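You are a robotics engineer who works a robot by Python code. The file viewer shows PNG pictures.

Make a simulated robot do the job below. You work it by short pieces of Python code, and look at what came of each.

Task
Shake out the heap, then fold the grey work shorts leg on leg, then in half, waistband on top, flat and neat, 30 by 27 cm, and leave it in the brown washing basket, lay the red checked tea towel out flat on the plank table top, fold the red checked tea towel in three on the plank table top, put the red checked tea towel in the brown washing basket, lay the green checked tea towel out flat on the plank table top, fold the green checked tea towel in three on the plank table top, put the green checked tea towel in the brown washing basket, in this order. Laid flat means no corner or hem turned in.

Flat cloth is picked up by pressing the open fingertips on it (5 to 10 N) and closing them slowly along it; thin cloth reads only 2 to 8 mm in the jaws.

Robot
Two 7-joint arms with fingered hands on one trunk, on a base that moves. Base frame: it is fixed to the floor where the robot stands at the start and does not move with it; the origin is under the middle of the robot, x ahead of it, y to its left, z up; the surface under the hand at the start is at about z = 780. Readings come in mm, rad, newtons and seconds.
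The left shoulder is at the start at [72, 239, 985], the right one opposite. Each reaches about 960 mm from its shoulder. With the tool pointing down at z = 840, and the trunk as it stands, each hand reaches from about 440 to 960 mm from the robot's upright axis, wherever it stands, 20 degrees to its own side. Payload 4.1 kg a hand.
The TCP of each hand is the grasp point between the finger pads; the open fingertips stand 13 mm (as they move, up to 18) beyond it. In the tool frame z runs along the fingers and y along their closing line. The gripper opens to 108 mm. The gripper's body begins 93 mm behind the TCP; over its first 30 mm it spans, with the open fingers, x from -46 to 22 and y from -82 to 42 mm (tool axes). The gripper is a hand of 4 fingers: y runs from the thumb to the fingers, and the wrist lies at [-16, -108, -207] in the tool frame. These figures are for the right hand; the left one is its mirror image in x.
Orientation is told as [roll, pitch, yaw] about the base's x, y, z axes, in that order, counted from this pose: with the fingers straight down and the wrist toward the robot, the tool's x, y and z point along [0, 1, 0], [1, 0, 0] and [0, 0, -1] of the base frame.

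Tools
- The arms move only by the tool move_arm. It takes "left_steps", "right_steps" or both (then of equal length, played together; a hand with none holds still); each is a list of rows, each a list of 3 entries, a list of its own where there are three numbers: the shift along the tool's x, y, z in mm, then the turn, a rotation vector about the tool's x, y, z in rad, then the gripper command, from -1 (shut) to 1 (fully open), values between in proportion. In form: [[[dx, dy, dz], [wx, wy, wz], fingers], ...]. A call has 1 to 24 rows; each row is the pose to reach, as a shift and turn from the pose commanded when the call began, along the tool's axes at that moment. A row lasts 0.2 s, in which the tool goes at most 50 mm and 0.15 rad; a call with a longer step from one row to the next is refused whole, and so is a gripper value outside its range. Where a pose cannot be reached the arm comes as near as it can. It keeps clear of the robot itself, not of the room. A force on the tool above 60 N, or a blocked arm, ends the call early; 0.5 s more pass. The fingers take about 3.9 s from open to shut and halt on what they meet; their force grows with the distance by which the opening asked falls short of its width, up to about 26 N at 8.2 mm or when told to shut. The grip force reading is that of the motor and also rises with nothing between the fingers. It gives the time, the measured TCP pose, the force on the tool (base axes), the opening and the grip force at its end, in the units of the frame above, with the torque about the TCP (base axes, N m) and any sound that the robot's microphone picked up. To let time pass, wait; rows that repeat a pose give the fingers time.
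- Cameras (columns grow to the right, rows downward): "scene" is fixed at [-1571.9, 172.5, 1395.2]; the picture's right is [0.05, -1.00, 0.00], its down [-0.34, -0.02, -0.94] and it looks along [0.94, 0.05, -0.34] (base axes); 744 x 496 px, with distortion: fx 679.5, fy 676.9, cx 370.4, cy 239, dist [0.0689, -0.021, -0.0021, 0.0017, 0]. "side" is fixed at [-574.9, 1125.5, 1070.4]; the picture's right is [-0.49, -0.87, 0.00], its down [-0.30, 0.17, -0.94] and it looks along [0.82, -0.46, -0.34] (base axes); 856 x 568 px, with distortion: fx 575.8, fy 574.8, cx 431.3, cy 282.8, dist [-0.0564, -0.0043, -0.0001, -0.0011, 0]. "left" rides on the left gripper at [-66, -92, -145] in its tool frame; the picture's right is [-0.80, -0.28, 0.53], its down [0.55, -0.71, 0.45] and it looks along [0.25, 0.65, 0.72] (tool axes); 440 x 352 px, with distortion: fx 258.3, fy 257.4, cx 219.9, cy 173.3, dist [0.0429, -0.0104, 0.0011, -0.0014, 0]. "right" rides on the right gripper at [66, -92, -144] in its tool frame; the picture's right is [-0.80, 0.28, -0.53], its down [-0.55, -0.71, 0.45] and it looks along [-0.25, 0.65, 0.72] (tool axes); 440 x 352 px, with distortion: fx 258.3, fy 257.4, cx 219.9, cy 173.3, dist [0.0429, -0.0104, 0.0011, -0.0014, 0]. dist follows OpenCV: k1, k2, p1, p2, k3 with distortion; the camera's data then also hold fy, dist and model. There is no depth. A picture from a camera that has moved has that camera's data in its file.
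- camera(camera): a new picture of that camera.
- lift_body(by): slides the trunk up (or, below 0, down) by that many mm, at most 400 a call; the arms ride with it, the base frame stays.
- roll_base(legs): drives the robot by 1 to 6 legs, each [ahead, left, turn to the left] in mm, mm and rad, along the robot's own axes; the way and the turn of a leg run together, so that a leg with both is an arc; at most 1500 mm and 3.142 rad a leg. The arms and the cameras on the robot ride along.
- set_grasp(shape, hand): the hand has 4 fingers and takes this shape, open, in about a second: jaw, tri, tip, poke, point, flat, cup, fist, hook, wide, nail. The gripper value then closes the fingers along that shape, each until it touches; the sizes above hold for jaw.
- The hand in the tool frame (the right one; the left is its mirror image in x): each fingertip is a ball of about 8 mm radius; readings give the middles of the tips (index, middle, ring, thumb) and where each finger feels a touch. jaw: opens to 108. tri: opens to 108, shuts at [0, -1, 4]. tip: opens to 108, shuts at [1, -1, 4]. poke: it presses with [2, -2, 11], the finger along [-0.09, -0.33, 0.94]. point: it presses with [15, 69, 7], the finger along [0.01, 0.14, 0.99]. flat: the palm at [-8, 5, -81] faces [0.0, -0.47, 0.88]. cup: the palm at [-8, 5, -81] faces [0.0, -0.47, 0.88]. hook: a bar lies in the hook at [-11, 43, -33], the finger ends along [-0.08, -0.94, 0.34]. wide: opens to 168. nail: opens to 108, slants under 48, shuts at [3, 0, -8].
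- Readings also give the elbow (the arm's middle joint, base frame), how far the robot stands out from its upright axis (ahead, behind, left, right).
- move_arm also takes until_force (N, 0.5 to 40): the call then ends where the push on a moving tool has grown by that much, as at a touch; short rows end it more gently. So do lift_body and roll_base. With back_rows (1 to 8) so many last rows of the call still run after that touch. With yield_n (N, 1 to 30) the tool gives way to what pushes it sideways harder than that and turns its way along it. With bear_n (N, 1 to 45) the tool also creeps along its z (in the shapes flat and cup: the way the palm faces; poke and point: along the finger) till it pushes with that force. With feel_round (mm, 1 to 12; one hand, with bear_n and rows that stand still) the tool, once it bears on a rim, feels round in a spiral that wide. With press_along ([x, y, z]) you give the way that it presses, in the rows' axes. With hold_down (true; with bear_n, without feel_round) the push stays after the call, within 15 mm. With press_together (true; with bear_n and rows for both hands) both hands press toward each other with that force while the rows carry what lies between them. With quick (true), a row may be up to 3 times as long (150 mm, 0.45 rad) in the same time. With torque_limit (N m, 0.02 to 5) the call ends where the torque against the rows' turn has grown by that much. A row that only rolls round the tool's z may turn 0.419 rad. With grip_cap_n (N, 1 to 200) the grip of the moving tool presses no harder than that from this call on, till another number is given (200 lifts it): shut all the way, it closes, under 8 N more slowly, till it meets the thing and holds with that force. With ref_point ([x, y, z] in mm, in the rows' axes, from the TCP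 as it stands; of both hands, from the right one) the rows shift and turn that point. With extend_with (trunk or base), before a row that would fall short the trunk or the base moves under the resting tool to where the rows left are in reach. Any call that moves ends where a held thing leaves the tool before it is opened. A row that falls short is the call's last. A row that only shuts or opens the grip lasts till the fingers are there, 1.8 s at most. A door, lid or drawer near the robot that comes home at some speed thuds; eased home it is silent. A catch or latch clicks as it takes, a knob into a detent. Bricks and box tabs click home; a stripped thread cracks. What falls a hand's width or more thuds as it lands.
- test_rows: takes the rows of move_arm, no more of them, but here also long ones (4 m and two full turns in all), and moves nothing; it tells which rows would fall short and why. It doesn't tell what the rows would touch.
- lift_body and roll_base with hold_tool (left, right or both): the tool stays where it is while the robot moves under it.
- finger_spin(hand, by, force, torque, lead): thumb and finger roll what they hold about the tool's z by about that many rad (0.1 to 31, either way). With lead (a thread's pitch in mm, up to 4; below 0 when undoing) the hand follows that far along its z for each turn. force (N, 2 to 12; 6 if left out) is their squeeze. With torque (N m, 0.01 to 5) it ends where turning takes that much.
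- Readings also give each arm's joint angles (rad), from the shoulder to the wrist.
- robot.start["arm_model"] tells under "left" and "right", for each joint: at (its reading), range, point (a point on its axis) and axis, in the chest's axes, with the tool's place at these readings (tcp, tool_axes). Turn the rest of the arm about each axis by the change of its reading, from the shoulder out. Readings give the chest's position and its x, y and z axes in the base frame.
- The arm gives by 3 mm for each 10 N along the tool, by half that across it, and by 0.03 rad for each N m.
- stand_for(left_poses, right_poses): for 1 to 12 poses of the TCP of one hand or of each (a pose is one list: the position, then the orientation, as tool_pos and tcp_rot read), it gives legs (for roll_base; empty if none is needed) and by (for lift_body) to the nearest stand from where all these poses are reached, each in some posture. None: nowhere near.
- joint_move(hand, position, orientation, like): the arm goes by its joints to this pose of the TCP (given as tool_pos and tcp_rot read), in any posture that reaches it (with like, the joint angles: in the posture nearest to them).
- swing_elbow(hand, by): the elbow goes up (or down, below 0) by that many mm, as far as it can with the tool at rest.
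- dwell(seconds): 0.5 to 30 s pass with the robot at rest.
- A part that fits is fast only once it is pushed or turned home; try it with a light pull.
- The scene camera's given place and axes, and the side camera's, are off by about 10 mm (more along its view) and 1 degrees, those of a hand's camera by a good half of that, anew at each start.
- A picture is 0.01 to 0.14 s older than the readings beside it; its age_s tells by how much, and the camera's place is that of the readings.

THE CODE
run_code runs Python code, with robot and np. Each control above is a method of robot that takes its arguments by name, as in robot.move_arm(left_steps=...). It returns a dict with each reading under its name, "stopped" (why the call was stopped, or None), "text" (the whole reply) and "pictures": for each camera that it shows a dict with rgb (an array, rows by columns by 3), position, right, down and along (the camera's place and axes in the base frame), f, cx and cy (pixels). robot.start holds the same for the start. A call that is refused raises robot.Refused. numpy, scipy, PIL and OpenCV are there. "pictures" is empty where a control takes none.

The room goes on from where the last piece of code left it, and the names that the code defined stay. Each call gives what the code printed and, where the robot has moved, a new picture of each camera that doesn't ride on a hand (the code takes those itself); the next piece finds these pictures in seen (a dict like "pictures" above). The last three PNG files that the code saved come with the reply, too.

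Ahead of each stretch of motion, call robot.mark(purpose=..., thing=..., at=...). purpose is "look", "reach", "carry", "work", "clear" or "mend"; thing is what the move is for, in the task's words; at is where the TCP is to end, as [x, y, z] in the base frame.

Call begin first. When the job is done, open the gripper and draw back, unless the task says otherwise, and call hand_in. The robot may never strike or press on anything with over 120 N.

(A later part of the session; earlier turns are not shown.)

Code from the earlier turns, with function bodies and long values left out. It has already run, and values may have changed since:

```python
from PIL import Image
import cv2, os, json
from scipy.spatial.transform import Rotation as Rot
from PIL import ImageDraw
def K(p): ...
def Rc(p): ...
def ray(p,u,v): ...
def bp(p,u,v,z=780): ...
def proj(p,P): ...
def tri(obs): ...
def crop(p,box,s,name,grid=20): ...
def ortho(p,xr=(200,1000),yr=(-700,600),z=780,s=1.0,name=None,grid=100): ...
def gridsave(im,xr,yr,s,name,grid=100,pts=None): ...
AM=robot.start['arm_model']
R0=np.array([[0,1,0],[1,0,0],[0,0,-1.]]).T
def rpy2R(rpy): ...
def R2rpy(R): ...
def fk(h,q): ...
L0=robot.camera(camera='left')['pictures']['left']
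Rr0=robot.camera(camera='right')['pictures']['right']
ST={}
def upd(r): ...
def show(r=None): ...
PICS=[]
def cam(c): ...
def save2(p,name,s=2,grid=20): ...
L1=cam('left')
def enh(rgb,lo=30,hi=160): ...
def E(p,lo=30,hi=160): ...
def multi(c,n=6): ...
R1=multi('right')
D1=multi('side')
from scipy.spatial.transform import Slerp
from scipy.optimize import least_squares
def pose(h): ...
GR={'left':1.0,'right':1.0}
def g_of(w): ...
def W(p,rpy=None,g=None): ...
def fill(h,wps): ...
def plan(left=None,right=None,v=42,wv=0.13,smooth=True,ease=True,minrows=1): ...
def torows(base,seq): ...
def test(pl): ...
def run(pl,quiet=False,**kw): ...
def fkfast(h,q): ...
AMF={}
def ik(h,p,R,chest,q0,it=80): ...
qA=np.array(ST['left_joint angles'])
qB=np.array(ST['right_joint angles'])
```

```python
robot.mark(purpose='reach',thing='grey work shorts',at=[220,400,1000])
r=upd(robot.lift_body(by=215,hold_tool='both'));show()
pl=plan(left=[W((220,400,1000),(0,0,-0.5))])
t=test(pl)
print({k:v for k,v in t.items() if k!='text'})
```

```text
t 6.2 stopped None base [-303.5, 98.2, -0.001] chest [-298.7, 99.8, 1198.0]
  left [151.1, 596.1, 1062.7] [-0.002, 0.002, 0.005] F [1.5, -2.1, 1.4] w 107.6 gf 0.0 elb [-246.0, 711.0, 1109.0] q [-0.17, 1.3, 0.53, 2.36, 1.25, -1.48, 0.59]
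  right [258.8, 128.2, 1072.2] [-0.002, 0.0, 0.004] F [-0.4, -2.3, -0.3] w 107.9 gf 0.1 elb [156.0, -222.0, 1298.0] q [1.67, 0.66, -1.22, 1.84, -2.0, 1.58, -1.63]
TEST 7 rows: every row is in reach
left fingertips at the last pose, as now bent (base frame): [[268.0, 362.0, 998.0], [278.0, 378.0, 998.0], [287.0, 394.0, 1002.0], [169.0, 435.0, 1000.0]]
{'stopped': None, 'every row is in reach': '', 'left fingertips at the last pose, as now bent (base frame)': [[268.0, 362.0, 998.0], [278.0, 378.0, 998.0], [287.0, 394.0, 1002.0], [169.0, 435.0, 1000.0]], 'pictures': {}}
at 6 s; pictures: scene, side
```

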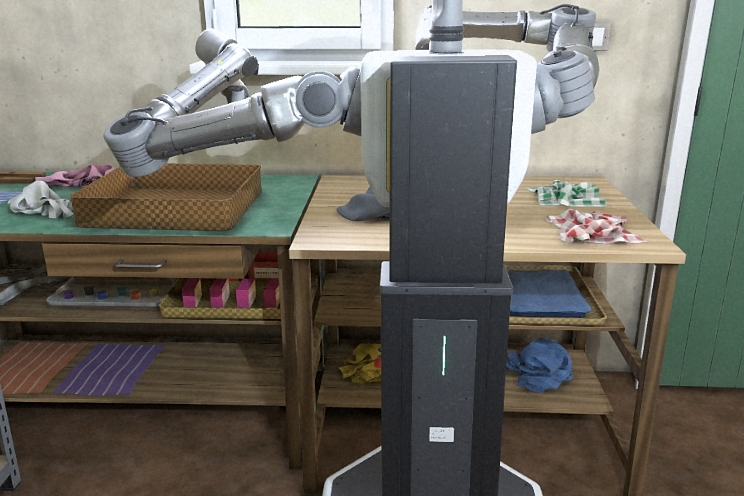

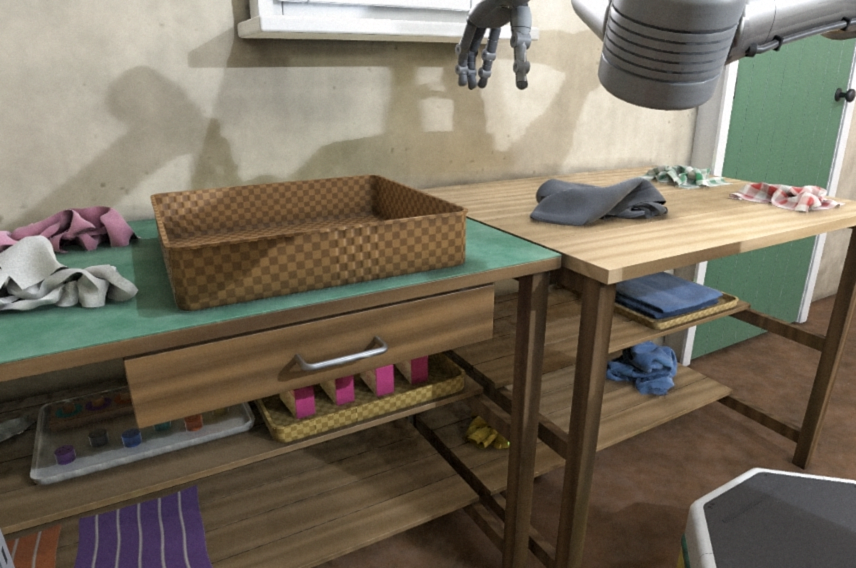

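```python
run(pl)
L2=multi('left')
save2(L2,'a.png')
ortho(E(L2),(150,650),(-50,450),z=800,s=2,name='b.png',grid=50)
```

```text
t 8.7 stopped None base [-303.5, 98.2, -0.001] chest [-297.9, 99.3, 1199.9]
  left [219.9, 399.7, 1001.6] [0.002, 0.0, -0.503] F [0.8, -1.1, -0.3] w 107.6 gf 0.2 elb [-105.0, 683.0, 1086.0] q [0.39, 1.2, -0.25, 2.41, 1.13, -1.34, 0.52]
  right [259.0, 128.2, 1072.9] [-0.002, 0.0, 0.004] F [-1.0, -2.0, 0.4] w 107.9 gf 0.1 elb [157.0, -222.0, 1300.0] q [1.67, 0.66, -1.22, 1.84, -2.0, 1.59, -1.63]
NOTE ["left joints allow a turn about the tool's z of: [3.84, -2.094]"]
at 9 s; pictures: scene, side, a.png, b.png
```

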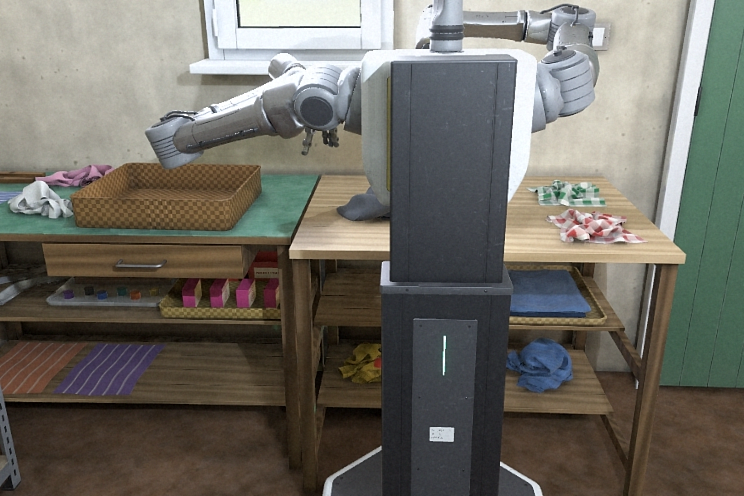

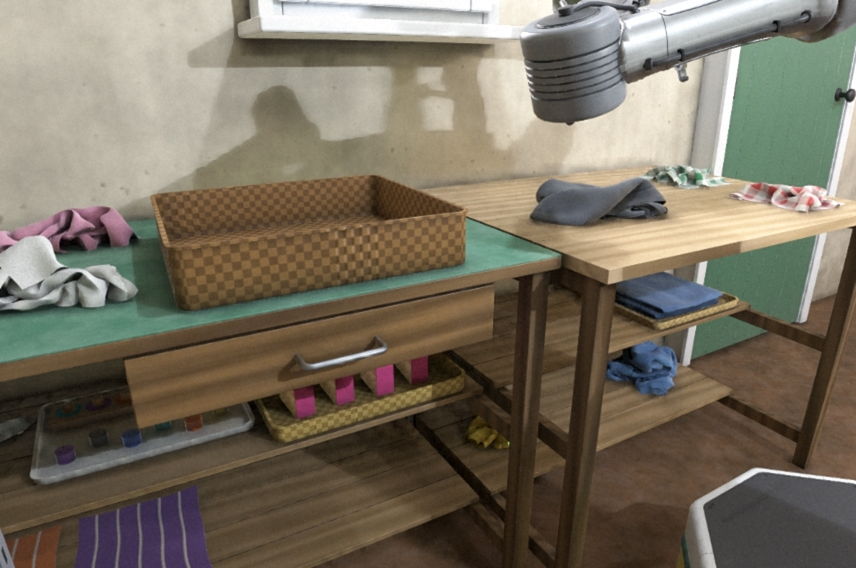

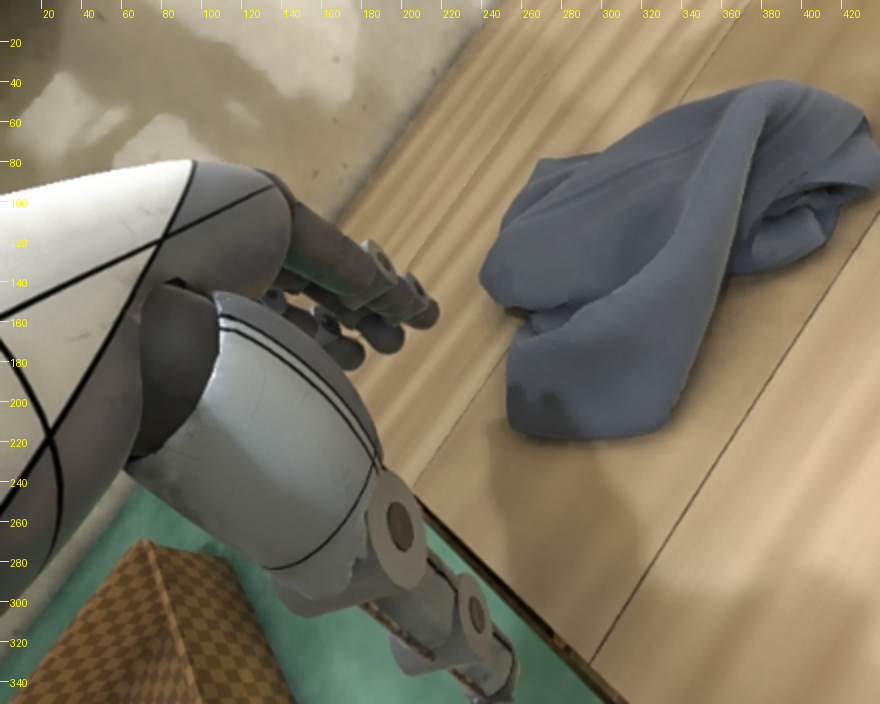

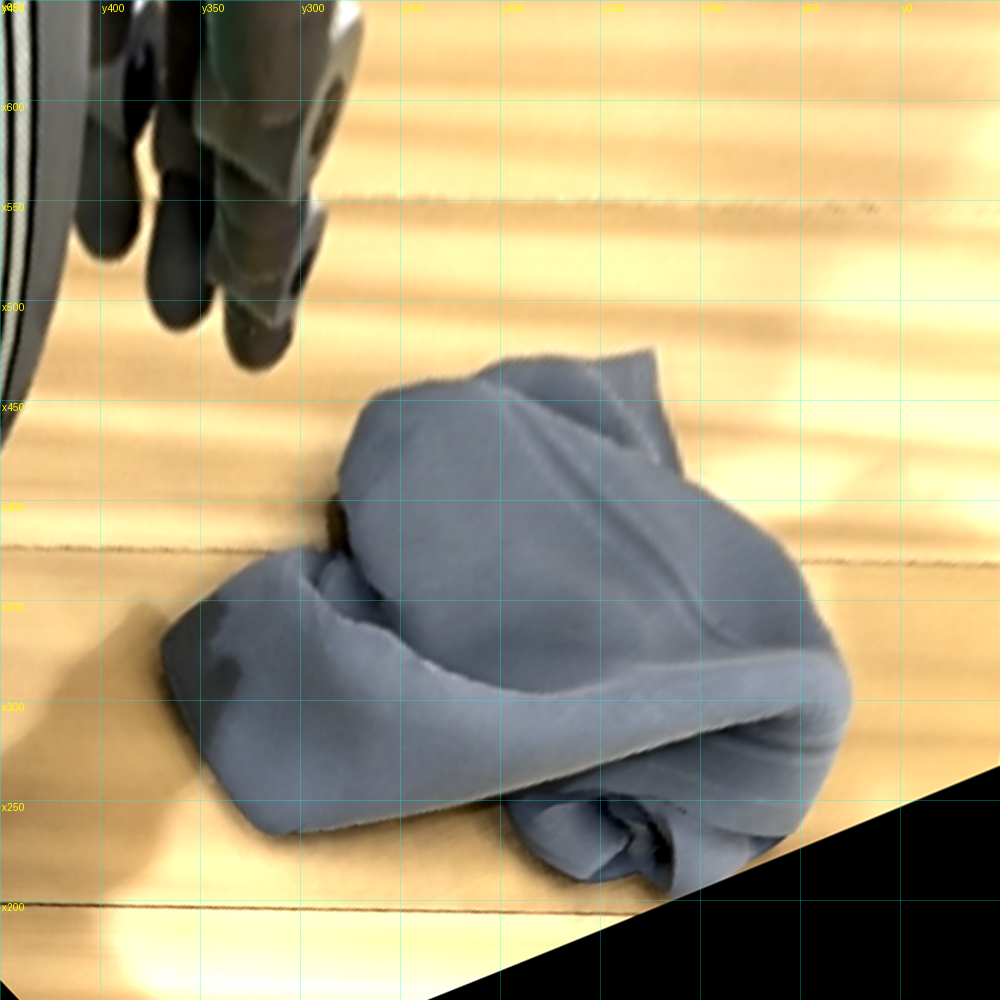

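```python
a=ortho(L2,(0,850),(-100,600),z=780,s=1);b=ortho(R1,(0,850),(-100,600),z=780,s=1)
gridsave(a,(0,850),(-100,600),1,'t1.png');gridsave(b,(0,850),(-100,600),1,'t2.png')
Image.fromarray(np.hstack([np.array(Image.open('t1.png')),np.array(Image.open('t2.png'))])).save('a.png')
ims=[]
for h,p,box in(('left',L2,(150,110,250,210)),('right',R1,(200,110,300,210))):
    P,R=pose(h)
    if h=='right':
        p=multi('right')
    tips=np.array(ST[h+'_fingertips'])@R.T+P
    uv=proj(p,tips);print(h,uv.round(1))
    crop(p,box,6,'t.png',10);im=Image.open('t.png');d=ImageDraw.Draw(im)
    for (u,v),T in zip(uv,tips):
        X=(u-box[0]+.5)*6;Y=(v-box[1]+.5)*6;rr=8*258/np.dot(T-p['position'],p['along'])*6;d.ellipse([X-rr,Y-rr,X+rr,Y+rr],outline='red')
    ims.append(np.array(im))
Image.fromarray(np.hstack(ims)).save('b.png')
```

```text
left [[209.1 160.8]
 [192.2 172.5]
 [174.1 181.7]
 [242.7 326.8]]
right [[232.3 161.9]
 [249.8 173. ]
 [269.3 181.5]
 [201.2 324.5]]
at 9 s; pictures: a.png, t.png, b.png
```

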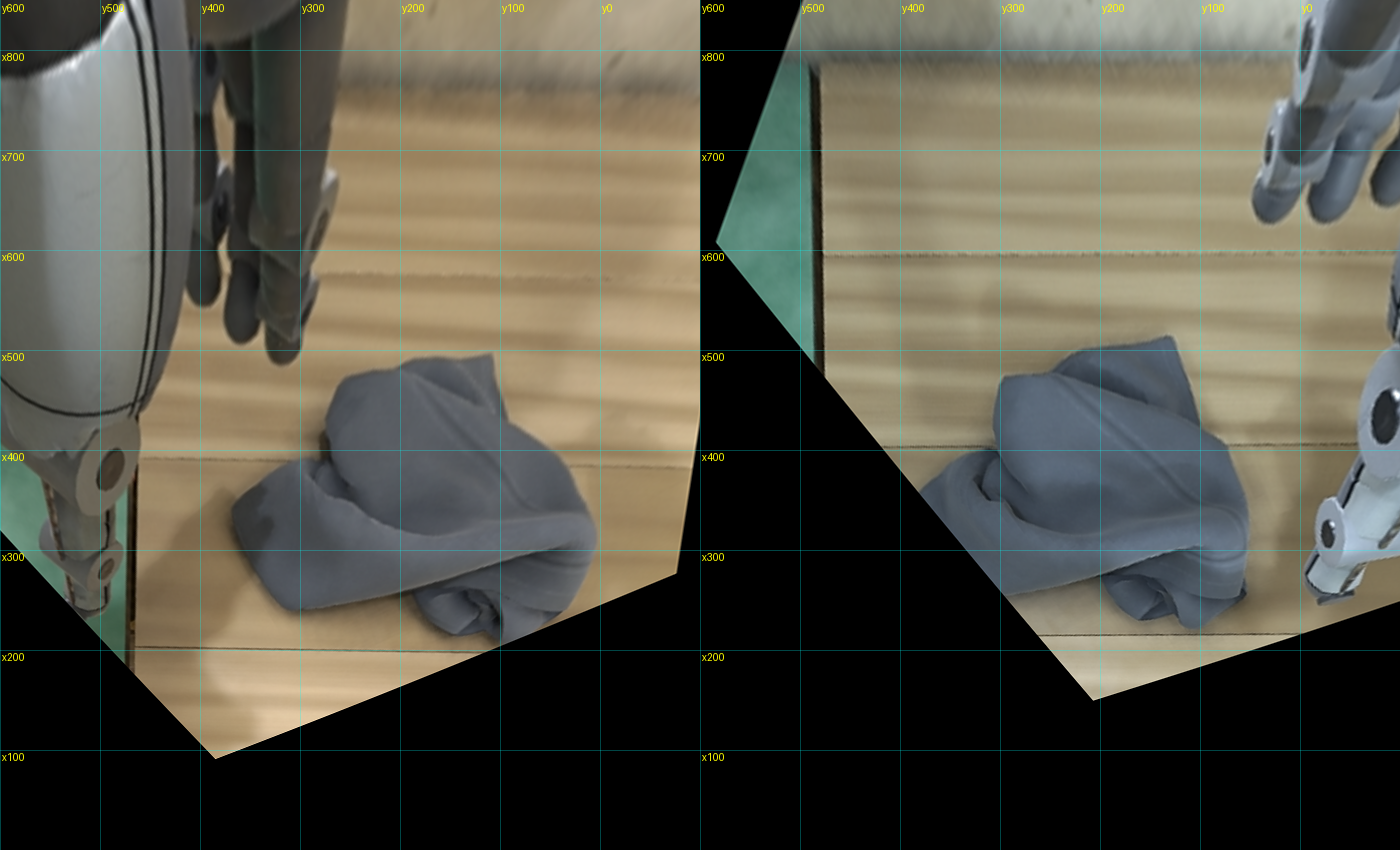

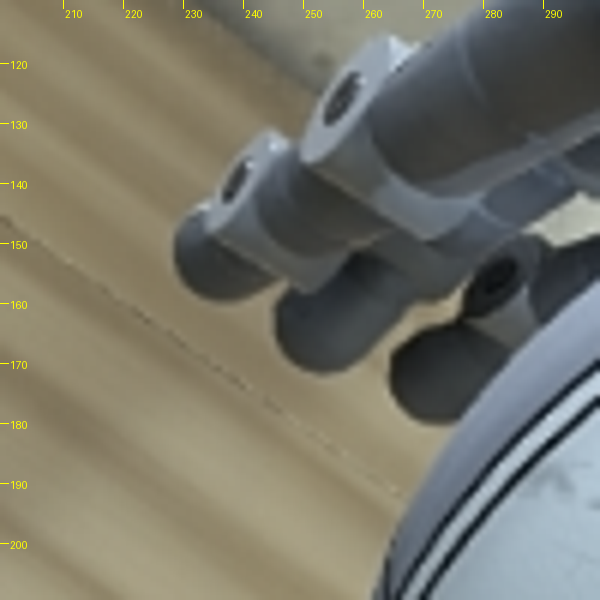

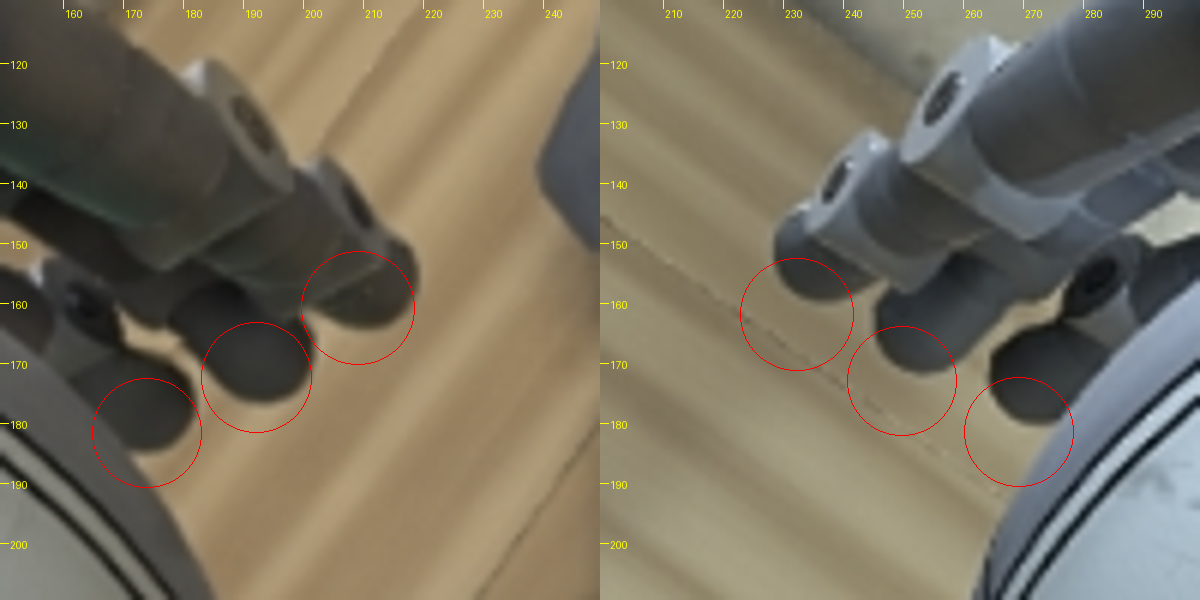

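```python
from scipy.ndimage import gaussian_filter1d, map_coordinates
def samp(p,P):
    uv=proj(p,P);h,w=p['rgb'].shape[:2]
    ok=(uv[:,0]>2)&(uv[:,0]<w-3)&(uv[:,1]>2)&(uv[:,1]<h-3)
    c=np.stack([map_coordinates(p['rgb'][...,k].astype(float),[uv[:,1],uv[:,0]],order=1,mode='nearest') for k in range(3)],1)
    return c,ok,uv
def linepts(p,xs=(210,398,586),half=22):
    out=[]
    for li,x0 in enumerate(xs):
        for y in np.arange(-500,450,25.):
            t=np.arange(-half-8,half+8.1,.5);C=0;good=True
            for dy in(-8,-4,0,4,8):
                c,ok,_=samp(p,np.stack([x0+t,np.full_like(t,y+dy),np.full_like(t,780)],1));C=C+c/5;good&=ok.all()
            if not good: continue
            wood=(C[:,0]-C[:,2])/(C.sum(1)+1)
            if wood.min()<0.045 or (C[:,0]-C[:,1]).min()<-3: continue
            g=C.mean(1);v=gaussian_filter1d(g,8)-gaussian_filter1d(g,1.5);v[:14]=0;v[-14:]=0
            i=v.argmax()
            if v[i]>3.0:
                out.append((li,*proj(p,[x0+t[i],y,780])[0]))
    return out
VIEWS=[('left',L0),('left',L1),('left',L2),('right',Rr0),('right',R1)]
OBS=[(c,p,linepts(p)) for c,p in VIEWS]
print([len(o[2]) for o in OBS])
# left edge of the plank top (wood to dark gap)
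def edgepts(p,y0=468):
    out=[]
    for x in np.arange(120,760,30.):
        t=np.arange(-25,18.1,.5);C=0;good=True
        for dx in(-4,0,4):
            c,ok,_=samp(p,np.stack([np.full_like(t,x+dx),y0+t,np.full_like(t,780)],1));C=C+c/3;good&=ok.all()
        if not good: continue
        wood=(C[:,0]-C[:,2])/(C.sum(1)+1)
        if wood[:20].min()<0.06: continue
        d=-gaussian_filter1d(C[:,0],2,order=1);i=d.argmax()
        if d[i]>2.5 and C[min(i+8,len(t)-1)].mean()<70: out.append((3,*proj(p,[x,y0+t[i],780])[0]))
    return out
OBS=[(c,p,o+edgepts(p)) for c,p,o in OBS]
print([len(o[2]) for o in OBS])
def corr(p,d):
    R=Rc(p);q=dict(p);q['position']=np.array(p['position'])+R.T@d[:3]
    U,_,Vt=np.linalg.svd(R);R=U@Vt
    R2=Rot.from_rotvec(d[3:]).as_matrix()@R;q['right'],q['down'],q['along']=R2;return q
TIP=[]
P,R=pose('left');TIP.append(('left',L2,np.array(ST['left_fingertips'])[:3]@R.T+P,np.array([(210.8,156),(193.3,168.3),(173.5,176.3)])))
P,R=pose('right');TIP.append(('right',PICS[-1][1],np.array(ST['right_fingertips'])[:3]@R.T+P,np.array([(236.5,151.3),(253.3,163.3),(272.7,171.7)])))
def bps(p,uv,z):
    n=cv2.undistortPoints(np.array(uv,float).reshape(-1,1,2),K(p),np.array(p['dist'],float))[:,0]
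    d=np.c_[n,np.ones(len(n))]@Rc(p);o=np.array(p['position']);return o+d*((z-o[2])/d[:,2])[:,None]
ZP=[780,5]
def res(x):
    D={'left':x[:6],'right':x[6:12]};x0,sp,th,ye,z=x[12:];r=[]
    for c,p,o in OBS:
        if not o: continue
        o=np.array(o);Q=bps(corr(p,D[c]),o[:,1:],z)
        xx=Q[:,0]*np.cos(th)+Q[:,1]*np.sin(th);yy=-Q[:,0]*np.sin(th)+Q[:,1]*np.cos(th)
        r.append(np.where(o[:,0]<3,xx-(x0+sp*o[:,0]),yy-ye)/2.0)
    for c,p,T,uv in TIP: r.append(((proj(corr(p,D[c]),T)-uv)/1.0).ravel())
    for c in D: r.append(D[c][:3]/5);r.append(D[c][3:]/0.01)
    r.append([(z-ZP[0])/ZP[1]])
    return np.concatenate(r)
sol=least_squares(res,np.r_[np.zeros(12),210,188,0,468,780],loss='soft_l1')
print(sol.x.round(3),np.abs(sol.fun).mean(),np.sort(np.abs(sol.fun))[-10:].round(1))
CAL={'left':sol.x[:6],'right':sol.x[6:12]}
```

```text
[8, 14, 29, 12, 27]
[21, 35, 36, 12, 36]
[ 1.72000e+00  3.09700e+00  7.08600e+00  2.00000e-03  1.40000e-02
  1.20000e-02 -3.08300e+00  6.06500e+00  1.01600e+00  1.10000e-02
 -0.00000e+00 -1.00000e-03  2.06285e+02  1.84811e+02 -0.00000e+00
  4.65407e+02  7.81790e+02] 0.27806645750310455 [0.8 0.9 1.1 1.1 1.2 1.2 1.4 1.4 5.5 5.9]
at 9 s; pictures: none, as the robot has not moved
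```

```python
def C(c,p): return corr(p,CAL[c]) if c in CAL else p
def look(c,n=3): return C(c,multi(c,n))
L2c=C('left',L2);R1c=C('right',R1)
crop(E(L2,50,140),(230,25,440,230),5,'a.png')
print('corner',tri([(L2c,268.5,78.5),(R1c,182,167)]))
print('band corner',tri([(L2c,431,57),(R1c,154,306)]))
print('top bump',tri([(L2c,239,137),(R1c,99,133)]))
print('lower pt',tri([(L2c,410,119),(R1c,84,295)]))
a=ortho(E(L2c,50,140),(180,530),(20,400),z=820,s=2);b=ortho(E(R1c,50,140),(180,530),(20,400),z=820,s=2)
gridsave(a,(180,530),(20,400),2,'t1.png',50);gridsave(b,(180,530),(20,400),2,'t2.png',50)
Image.fromarray(np.hstack([np.array(Image.open('t1.png')),np.array(Image.open('t2.png'))])).save('b.png')
os.remove('t1.png');os.remove('t2.png')
```

```text
corner (array([486.20586468, 130.16907684, 797.51140076]), [0.9198425446595975, 0.9198425446596719])
band corner (array([239.84539892,  69.78607942, 805.90043038]), [0.008332224272936591, 0.008332224272976635])
top bump (array([424.99881591, 279.84627211, 830.2885128 ]), [0.7483462348982352, 0.7483462348985384])
lower pt (array([219.94904397, 161.57405713, 797.62494391]), [1.4808934012440131, 1.480893401244142])
at 9 s; pictures: a.png, b.png
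```

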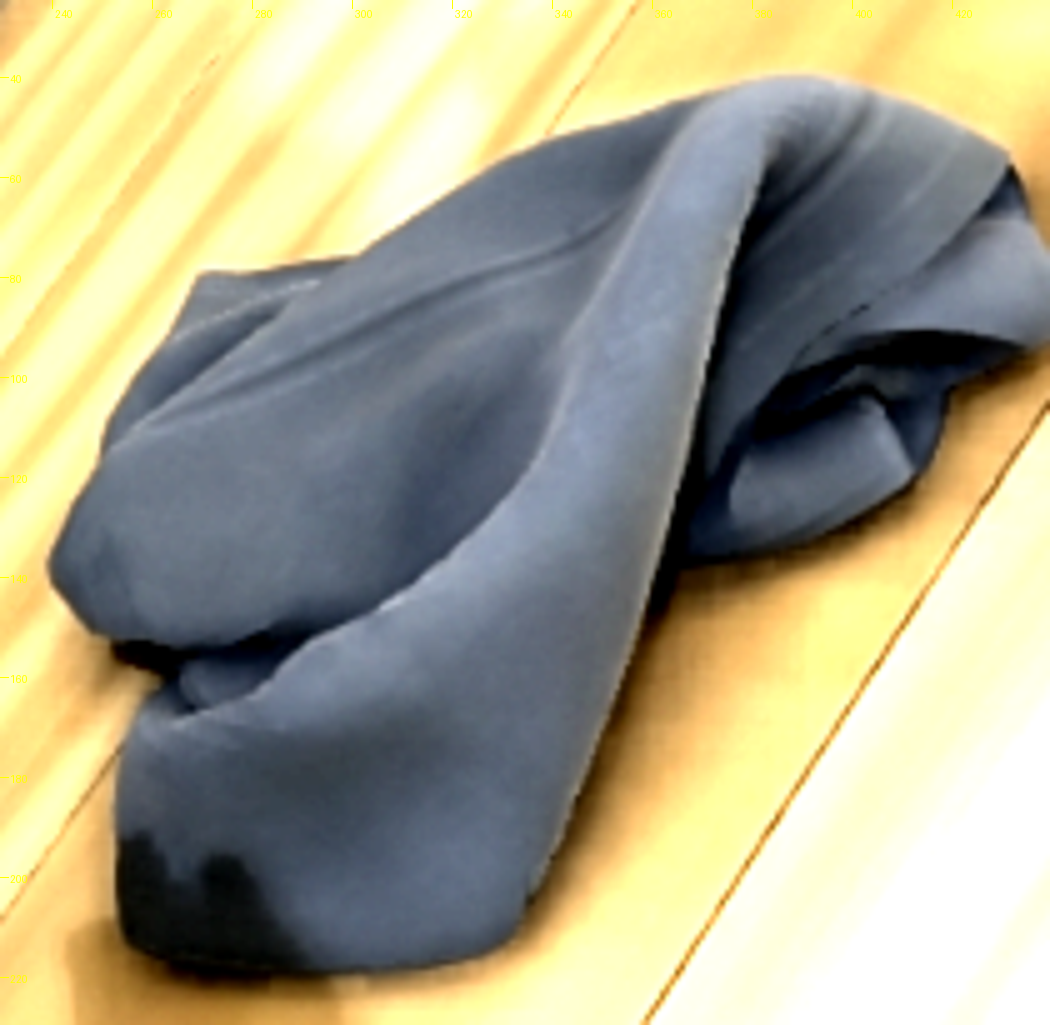

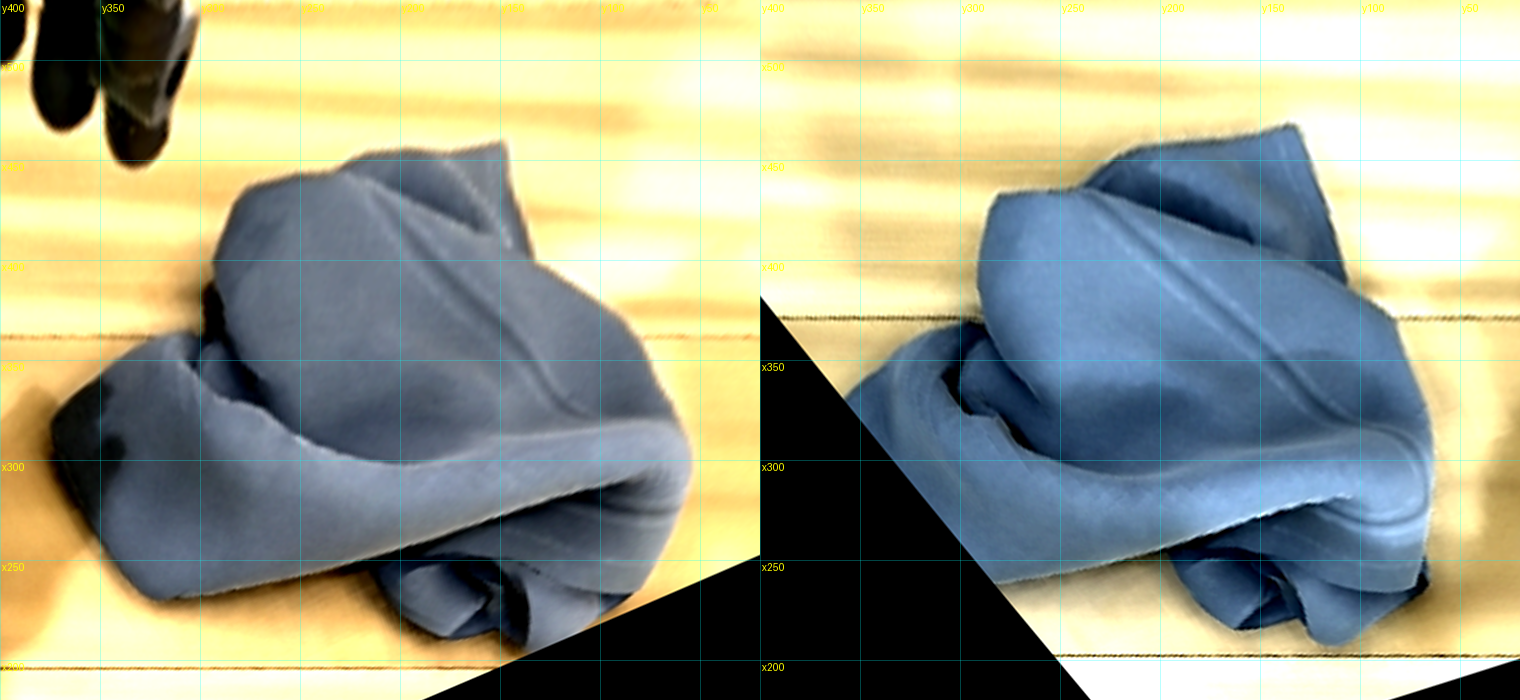

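```python
robot.mark(purpose='reach',thing='grey work shorts',at=[290,50,930])
pl=plan(left=[W((370,290,950),(0,0,-0.5))],right=[W((290,45,930),(0,0,0.0))])
t=test(pl)
if 'every row is in reach' in t['text']:
    run(pl)
    L3=look('left');R3=look('right')
    save2(E(L3,30,150),'a.png',3);save2(E(R3,30,150),'b.png',3)
```

```text
TEST 6 rows: every row is in reach
left fingertips at the last pose, as now bent (base frame): [[419.0, 253.0, 946.0], [429.0, 269.0, 946.0], [437.0, 285.0, 950.0], [319.0, 325.0, 948.0]]
right fingertips at the last pose, as now bent (base frame): [[350.0, 53.0, 927.0], [351.0, 34.0, 927.0], [351.0, 16.0, 931.0], [228.0, 37.0, 929.0]]
t 10.9 stopped None base [-303.5, 98.2, -0.001] chest [-297.0, 98.2, 1199.9]
  left [370.0, 289.4, 950.4] [0.002, 0.0, -0.501] F [-0.6, -1.0, 0.4] w 107.6 gf 0.0 elb [38.0, 567.0, 1038.0] q [0.77, 0.81, -0.63, 1.96, 0.88, -1.35, 0.49]
  right [289.2, 44.7, 930.6] [-0.002, 0.0, 0.004] F [-0.4, 0.1, -0.1] w 107.9 gf 0.0 elb [140.0, -294.0, 1220.0] q [1.42, 0.79, -1.36, 1.9, -2.25, 1.37, -1.64]
NOTE ["left joints allow a turn about the tool's z of: [3.491, -2.269]", "right joints allow a turn about the tool's z of: [5.061, -0.873]"]
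at 11 s; pictures: scene, side, a.png, b.png
```

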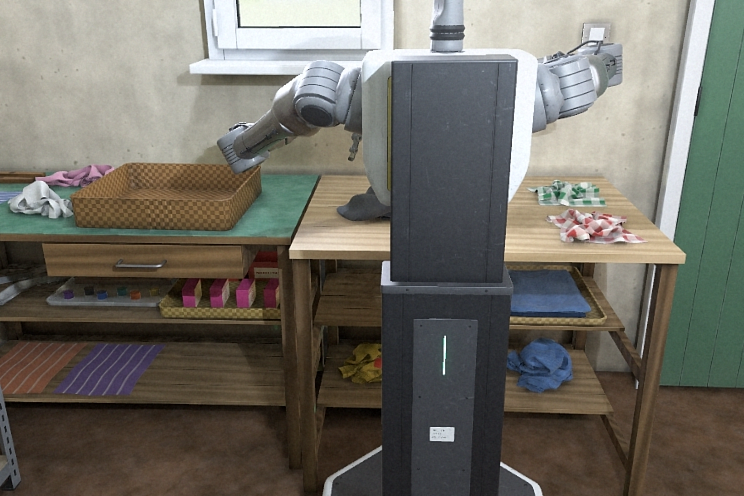

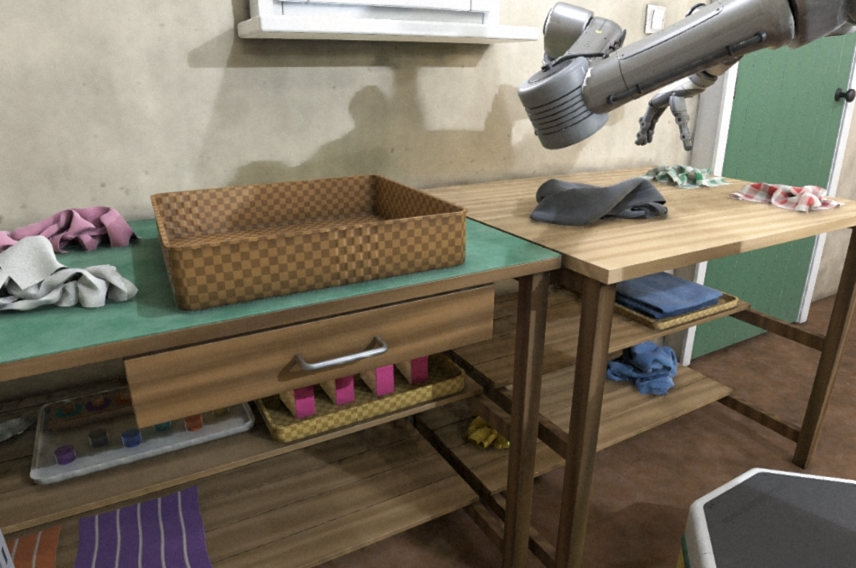

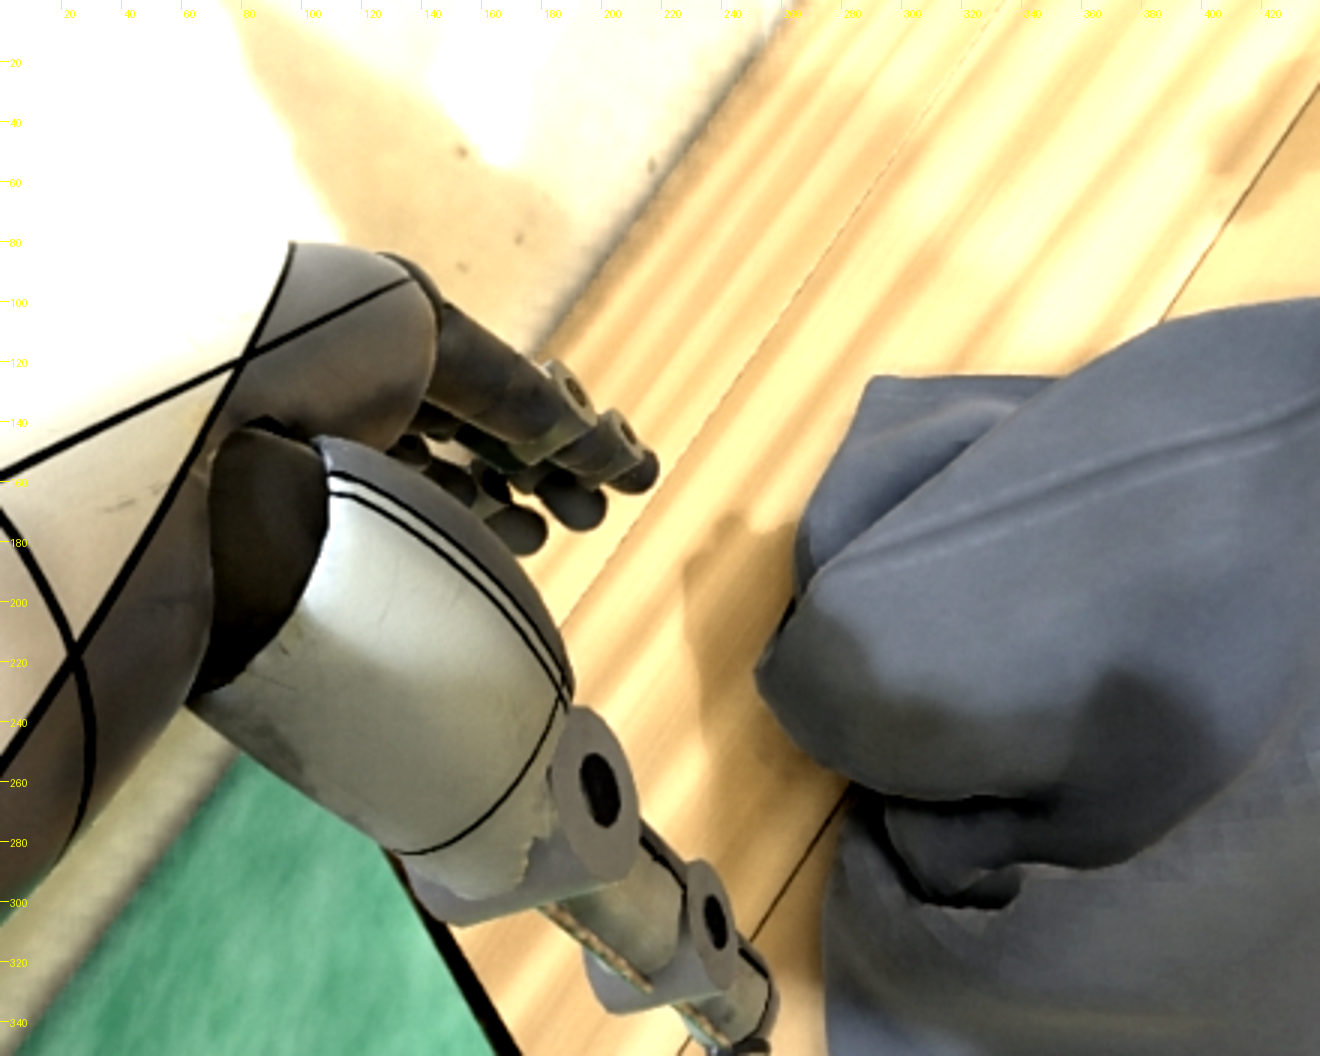

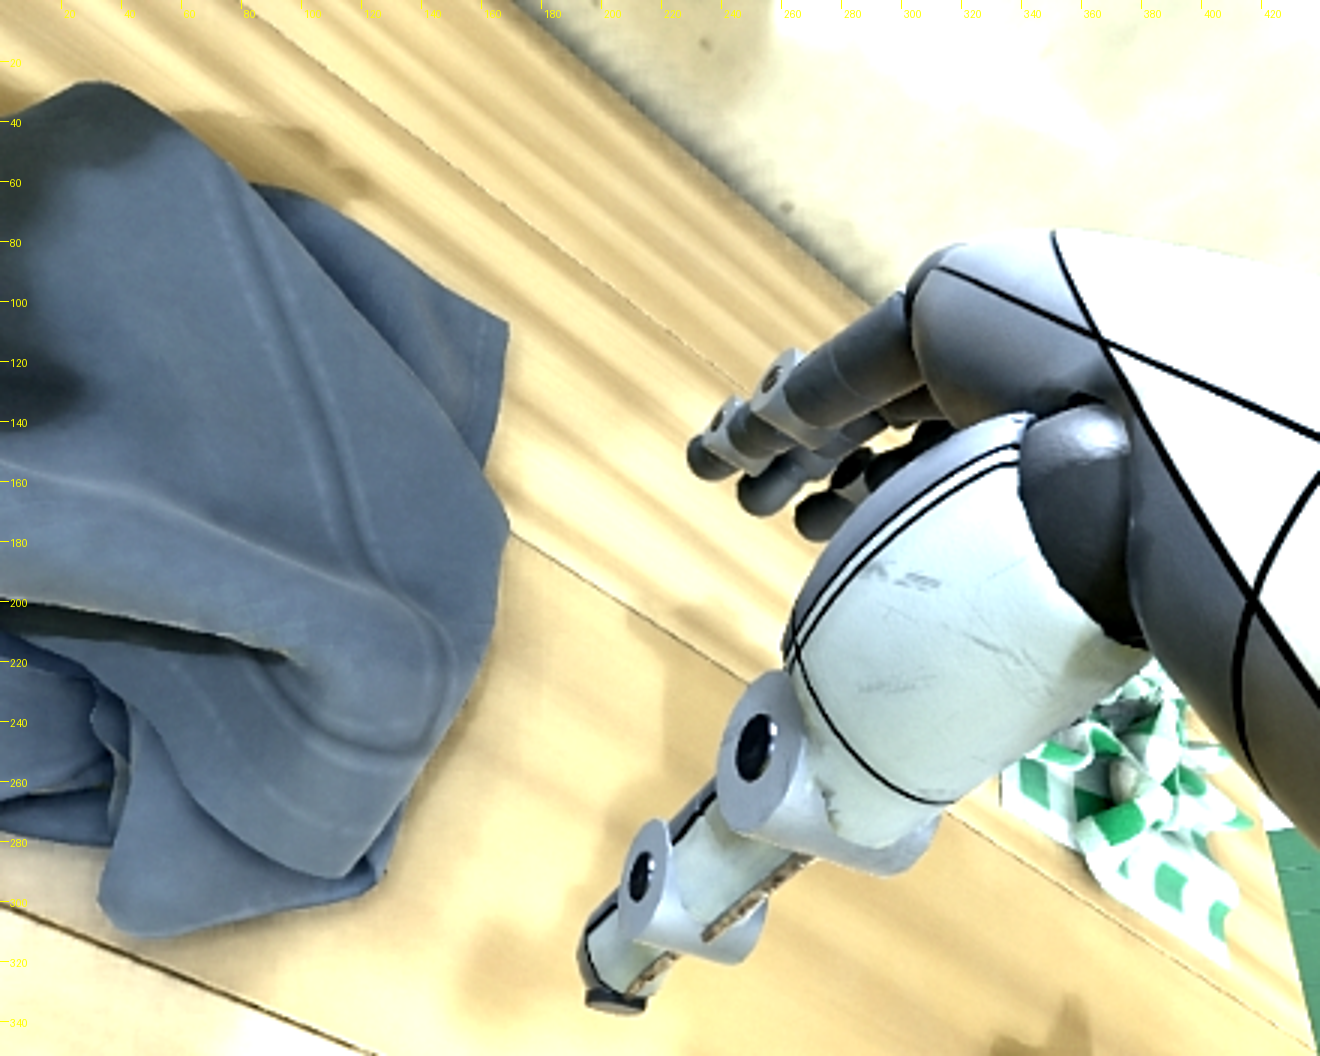

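```python
print('corner',tri([(L2c,268.5,78.5),(R1c,182,167),(L3,289.5,125.3),(R3,169,107)]))
robot.mark(purpose='reach',thing='grey work shorts',at=[463,146,797])
pl=plan(left=[W((455,160,890),(0,0,-0.57),g_of(60)),W((463,146,835),None,g_of(52))])
t=test(pl)
if 'every row is in reach' in t['text']:
    run(pl)
    L4=look('left');R4=look('right')
    save2(E(L4,20,200),'a.png',2);save2(E(R4,20,200),'b.png',2)
    print(ST['left_fingertips'])
```

```text
corner (array([489.73536922, 128.45543001, 793.07065728]), [1.8336170072377869, 1.0969335970454537, 0.9584460851688287, 1.1513968811790536])
TEST 7 rows: every row is in reach
left fingertips at the last pose, as now bent (base frame): [[510.0, 107.0, 831.0], [521.0, 122.0, 831.0], [530.0, 137.0, 835.0], [415.0, 186.0, 833.0]]
t 13.5 stopped None base [-303.5, 98.2, -0.001] chest [-296.5, 97.4, 1199.9]
  left [462.7, 147.1, 834.7] [0.0, 0.003, -0.564] F [1.1, -0.4, 1.4] w 51.1 gf 0.1 elb [100.0, 418.0, 1007.0] q [0.92, 0.41, -0.84, 1.37, 0.72, -1.09, 0.37]
  right [289.5, 43.5, 930.6] [0.0, 0.0, 0.004] F [0.4, 1.2, -0.5] w 107.9 gf 0.1 elb [140.0, -294.0, 1221.0] q [1.43, 0.79, -1.36, 1.9, -2.25, 1.37, -1.64]
NOTE ["left joints allow a turn about the tool's z of: [1.047, -0.698]"]
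[[-8.4, 32.7, 3.9], [10.0, 33.8, 4.4], [26.4, 35.0, -0.1], [2.5, -34.1, 2.6]]
at 14 s; pictures: scene, side, a.png, b.png
```

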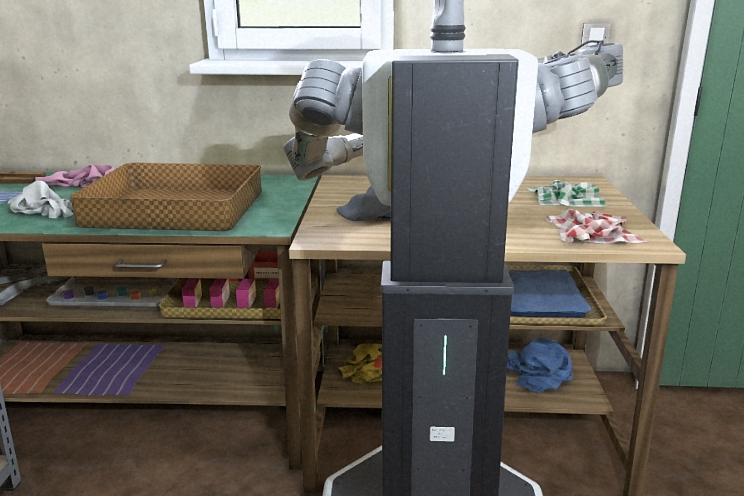

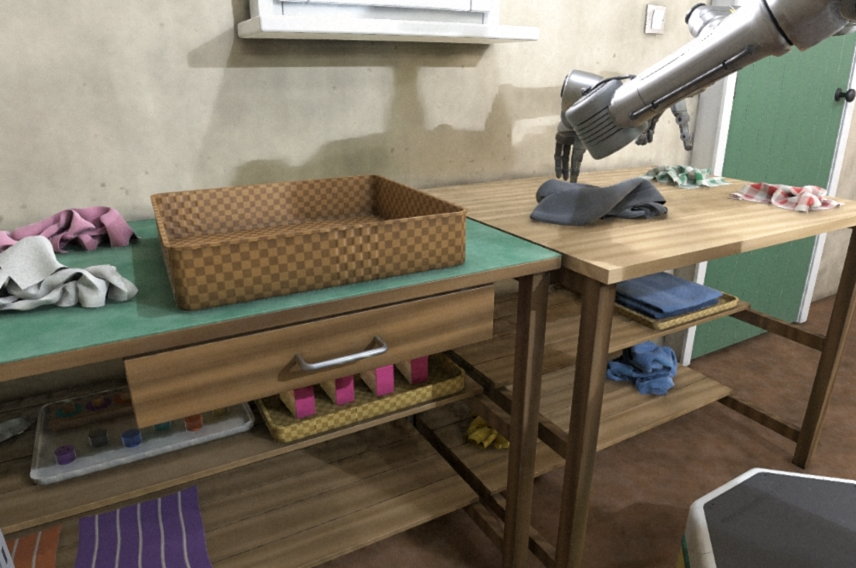

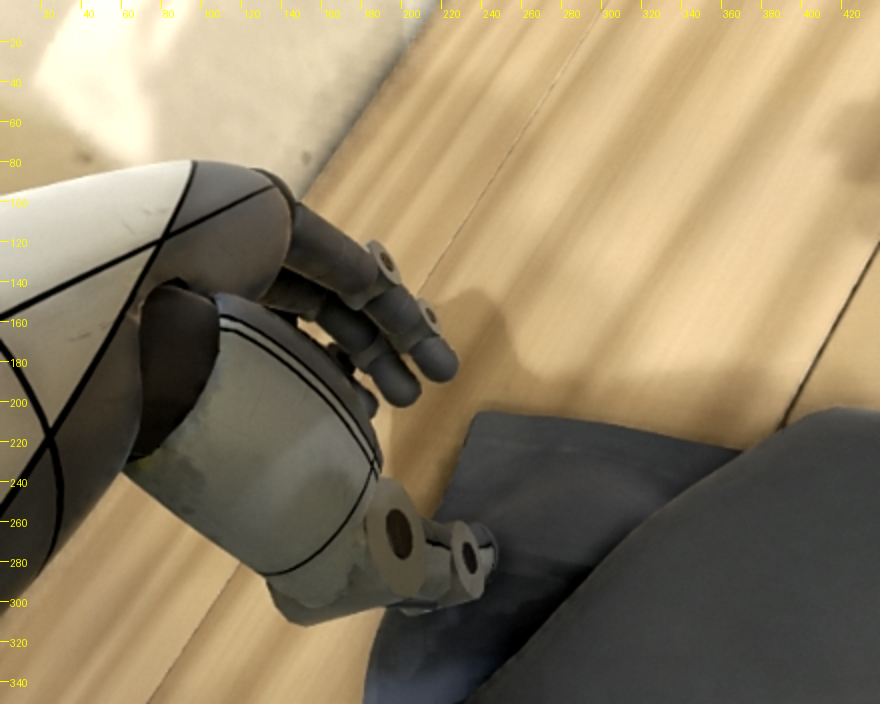

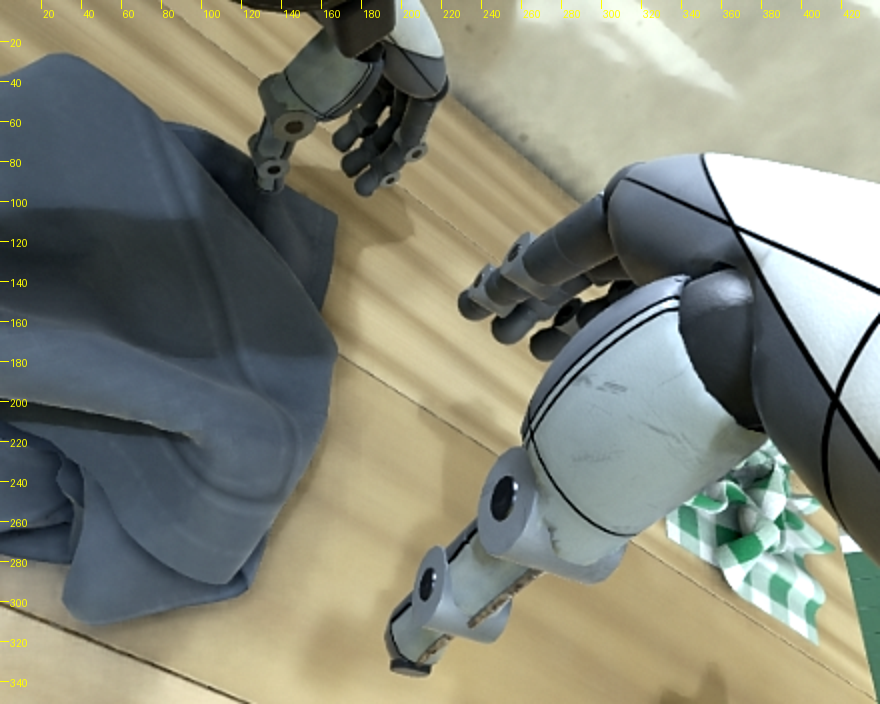

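```python
def touch(tg,zmin=785,f=6,step=5):
    # tg: {hand:(x,y) or None}; straight down till the push grows
    pl={};N=int(np.ceil(max(pose(h)[0][2]-zmin for h in tg)/step))
    for h,xy in tg.items():
        p,R=pose(h);xy=p[:2] if xy is None else np.array(xy,float)
        pl[h]=[(np.r_[p[:2]+(xy-p[:2])*min(1,(i+1)/3),p[2]+(zmin-p[2])*(i+1)/N],R,GR[h]) for i in range(N)]
    return run(pl,until_force=f)
def pinch(hs,bear=6,n=10,**kw):
    rows={h+'_steps':[[[0,0,0],[0,0,0],float(g)] for g in list(np.linspace(GR[h],-1,n+1)[1:])+[-1,-1]] for h in hs}
    r=upd(robot.move_arm(**rows,**({'bear_n':bear} if bear else {}),**kw))
    for h in hs: GR[h]=-1.
    show();print([l for l in r['text'].split('\n') if 'touch' in l or 'fingertips' in l or not any(l.startswith(k) for k in('left_','right_','time_s','trunk travel','robot x','stands out','chest '))])
    return r
r=touch({'left':(461,143)})
print(r['text'])
```

```text
t 16.1 stopped stopped in row 10 (left hand): the force on the tool changed by as much as was asked; the commanded pose now lies on the row's line, as far along as the tool got base [-303.5, 98.2, -0.001] chest [-297.1, 97.3, 1199.8]
  left [461.2, 142.4, 796.1] [0.0, 0.005, -0.564] F [0.9, -2.3, 1.9] w 51.1 gf 0.0 elb [93.0, 406.0, 992.0] q [0.89, 0.37, -0.86, 1.3, 0.69, -1.02, 0.35]
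  right [289.2, 43.5, 930.7] [0.0, 0.0, 0.004] F [-0.4, -0.2, -0.7] w 107.9 gf 0.0 elb [140.0, -294.0, 1221.0] q [1.42, 0.79, -1.36, 1.9, -2.25, 1.37, -1.64]
NOTE ["left joints allow a turn about the tool's z of: [0.873, -0.698]", "stopped in row 10 (left hand): the force on the tool changed by as much as was asked; the commanded pose now lies on the row's line, as far along as the tool got"]
time_s: 16.1
left_tool_pos: [461.2, 142.4, 796.1]
left_tcp_rot: [0.0, 0.005, -0.564]
left_wrist_force: [0.9, -2.3, 1.9]
left_torque: [0.49, 0.44, 0.24]
left_grip_width: 51.1
left_grip_force: 0.0
left_shape: jaw
left_fingertips: [[-8.4, 32.7, 3.9], [10.0, 33.8, 4.4], [26.4, 35.0, -0.1], [2.5, -34.1, 2.6]]
left_joint angles: [0.887, 0.372, -0.86, 1.299, 0.688, -1.021, 0.353]
left_elbow: [93.0, 406.0, 992.0]
right_tool_pos: [289.2, 43.5, 930.7]
right_tcp_rot: [0.0, 0.0, 0.004]
right_wrist_force: [-0.4, -0.2, -0.7]
right_torque: [0.05, -0.11, 0.2]
right_grip_width: 107.9
right_grip_force: 0.0
right_shape: jaw
right_fingertips: [[9.1, 60.4, 4.4], [-9.9, 61.7, 4.4], [-28.1, 62.0, -0.5], [-6.2, -60.9, 2.0]]
right_joint angles: [1.424, 0.792, -1.361, 1.904, -2.25, 1.367, -1.637]
right_elbow: [140.0, -294.0, 1221.0]
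left joints allow a turn about the tool's z of: [0.873, -0.698]
trunk travel left (down, up): [-707.0, 233.0]
robot x, y, heading: [-303.5, 98.2, -0.001]
stands out: [840.0, 290.0, 390.0, 460.0]
chest position: [-297.1, 97.3, 1199.8]
chest axes: [[1.0, 0.0049, -0.0044], [-0.0049, 1.0, 0.0002], [0.0044, -0.0002, 1.0]]
stopped in row 10 (left hand): the force on the tool changed by as much as was asked; the commanded pose now lies on the row's line, as far along as the tool got
at 16 s; pictures: scene, side
```

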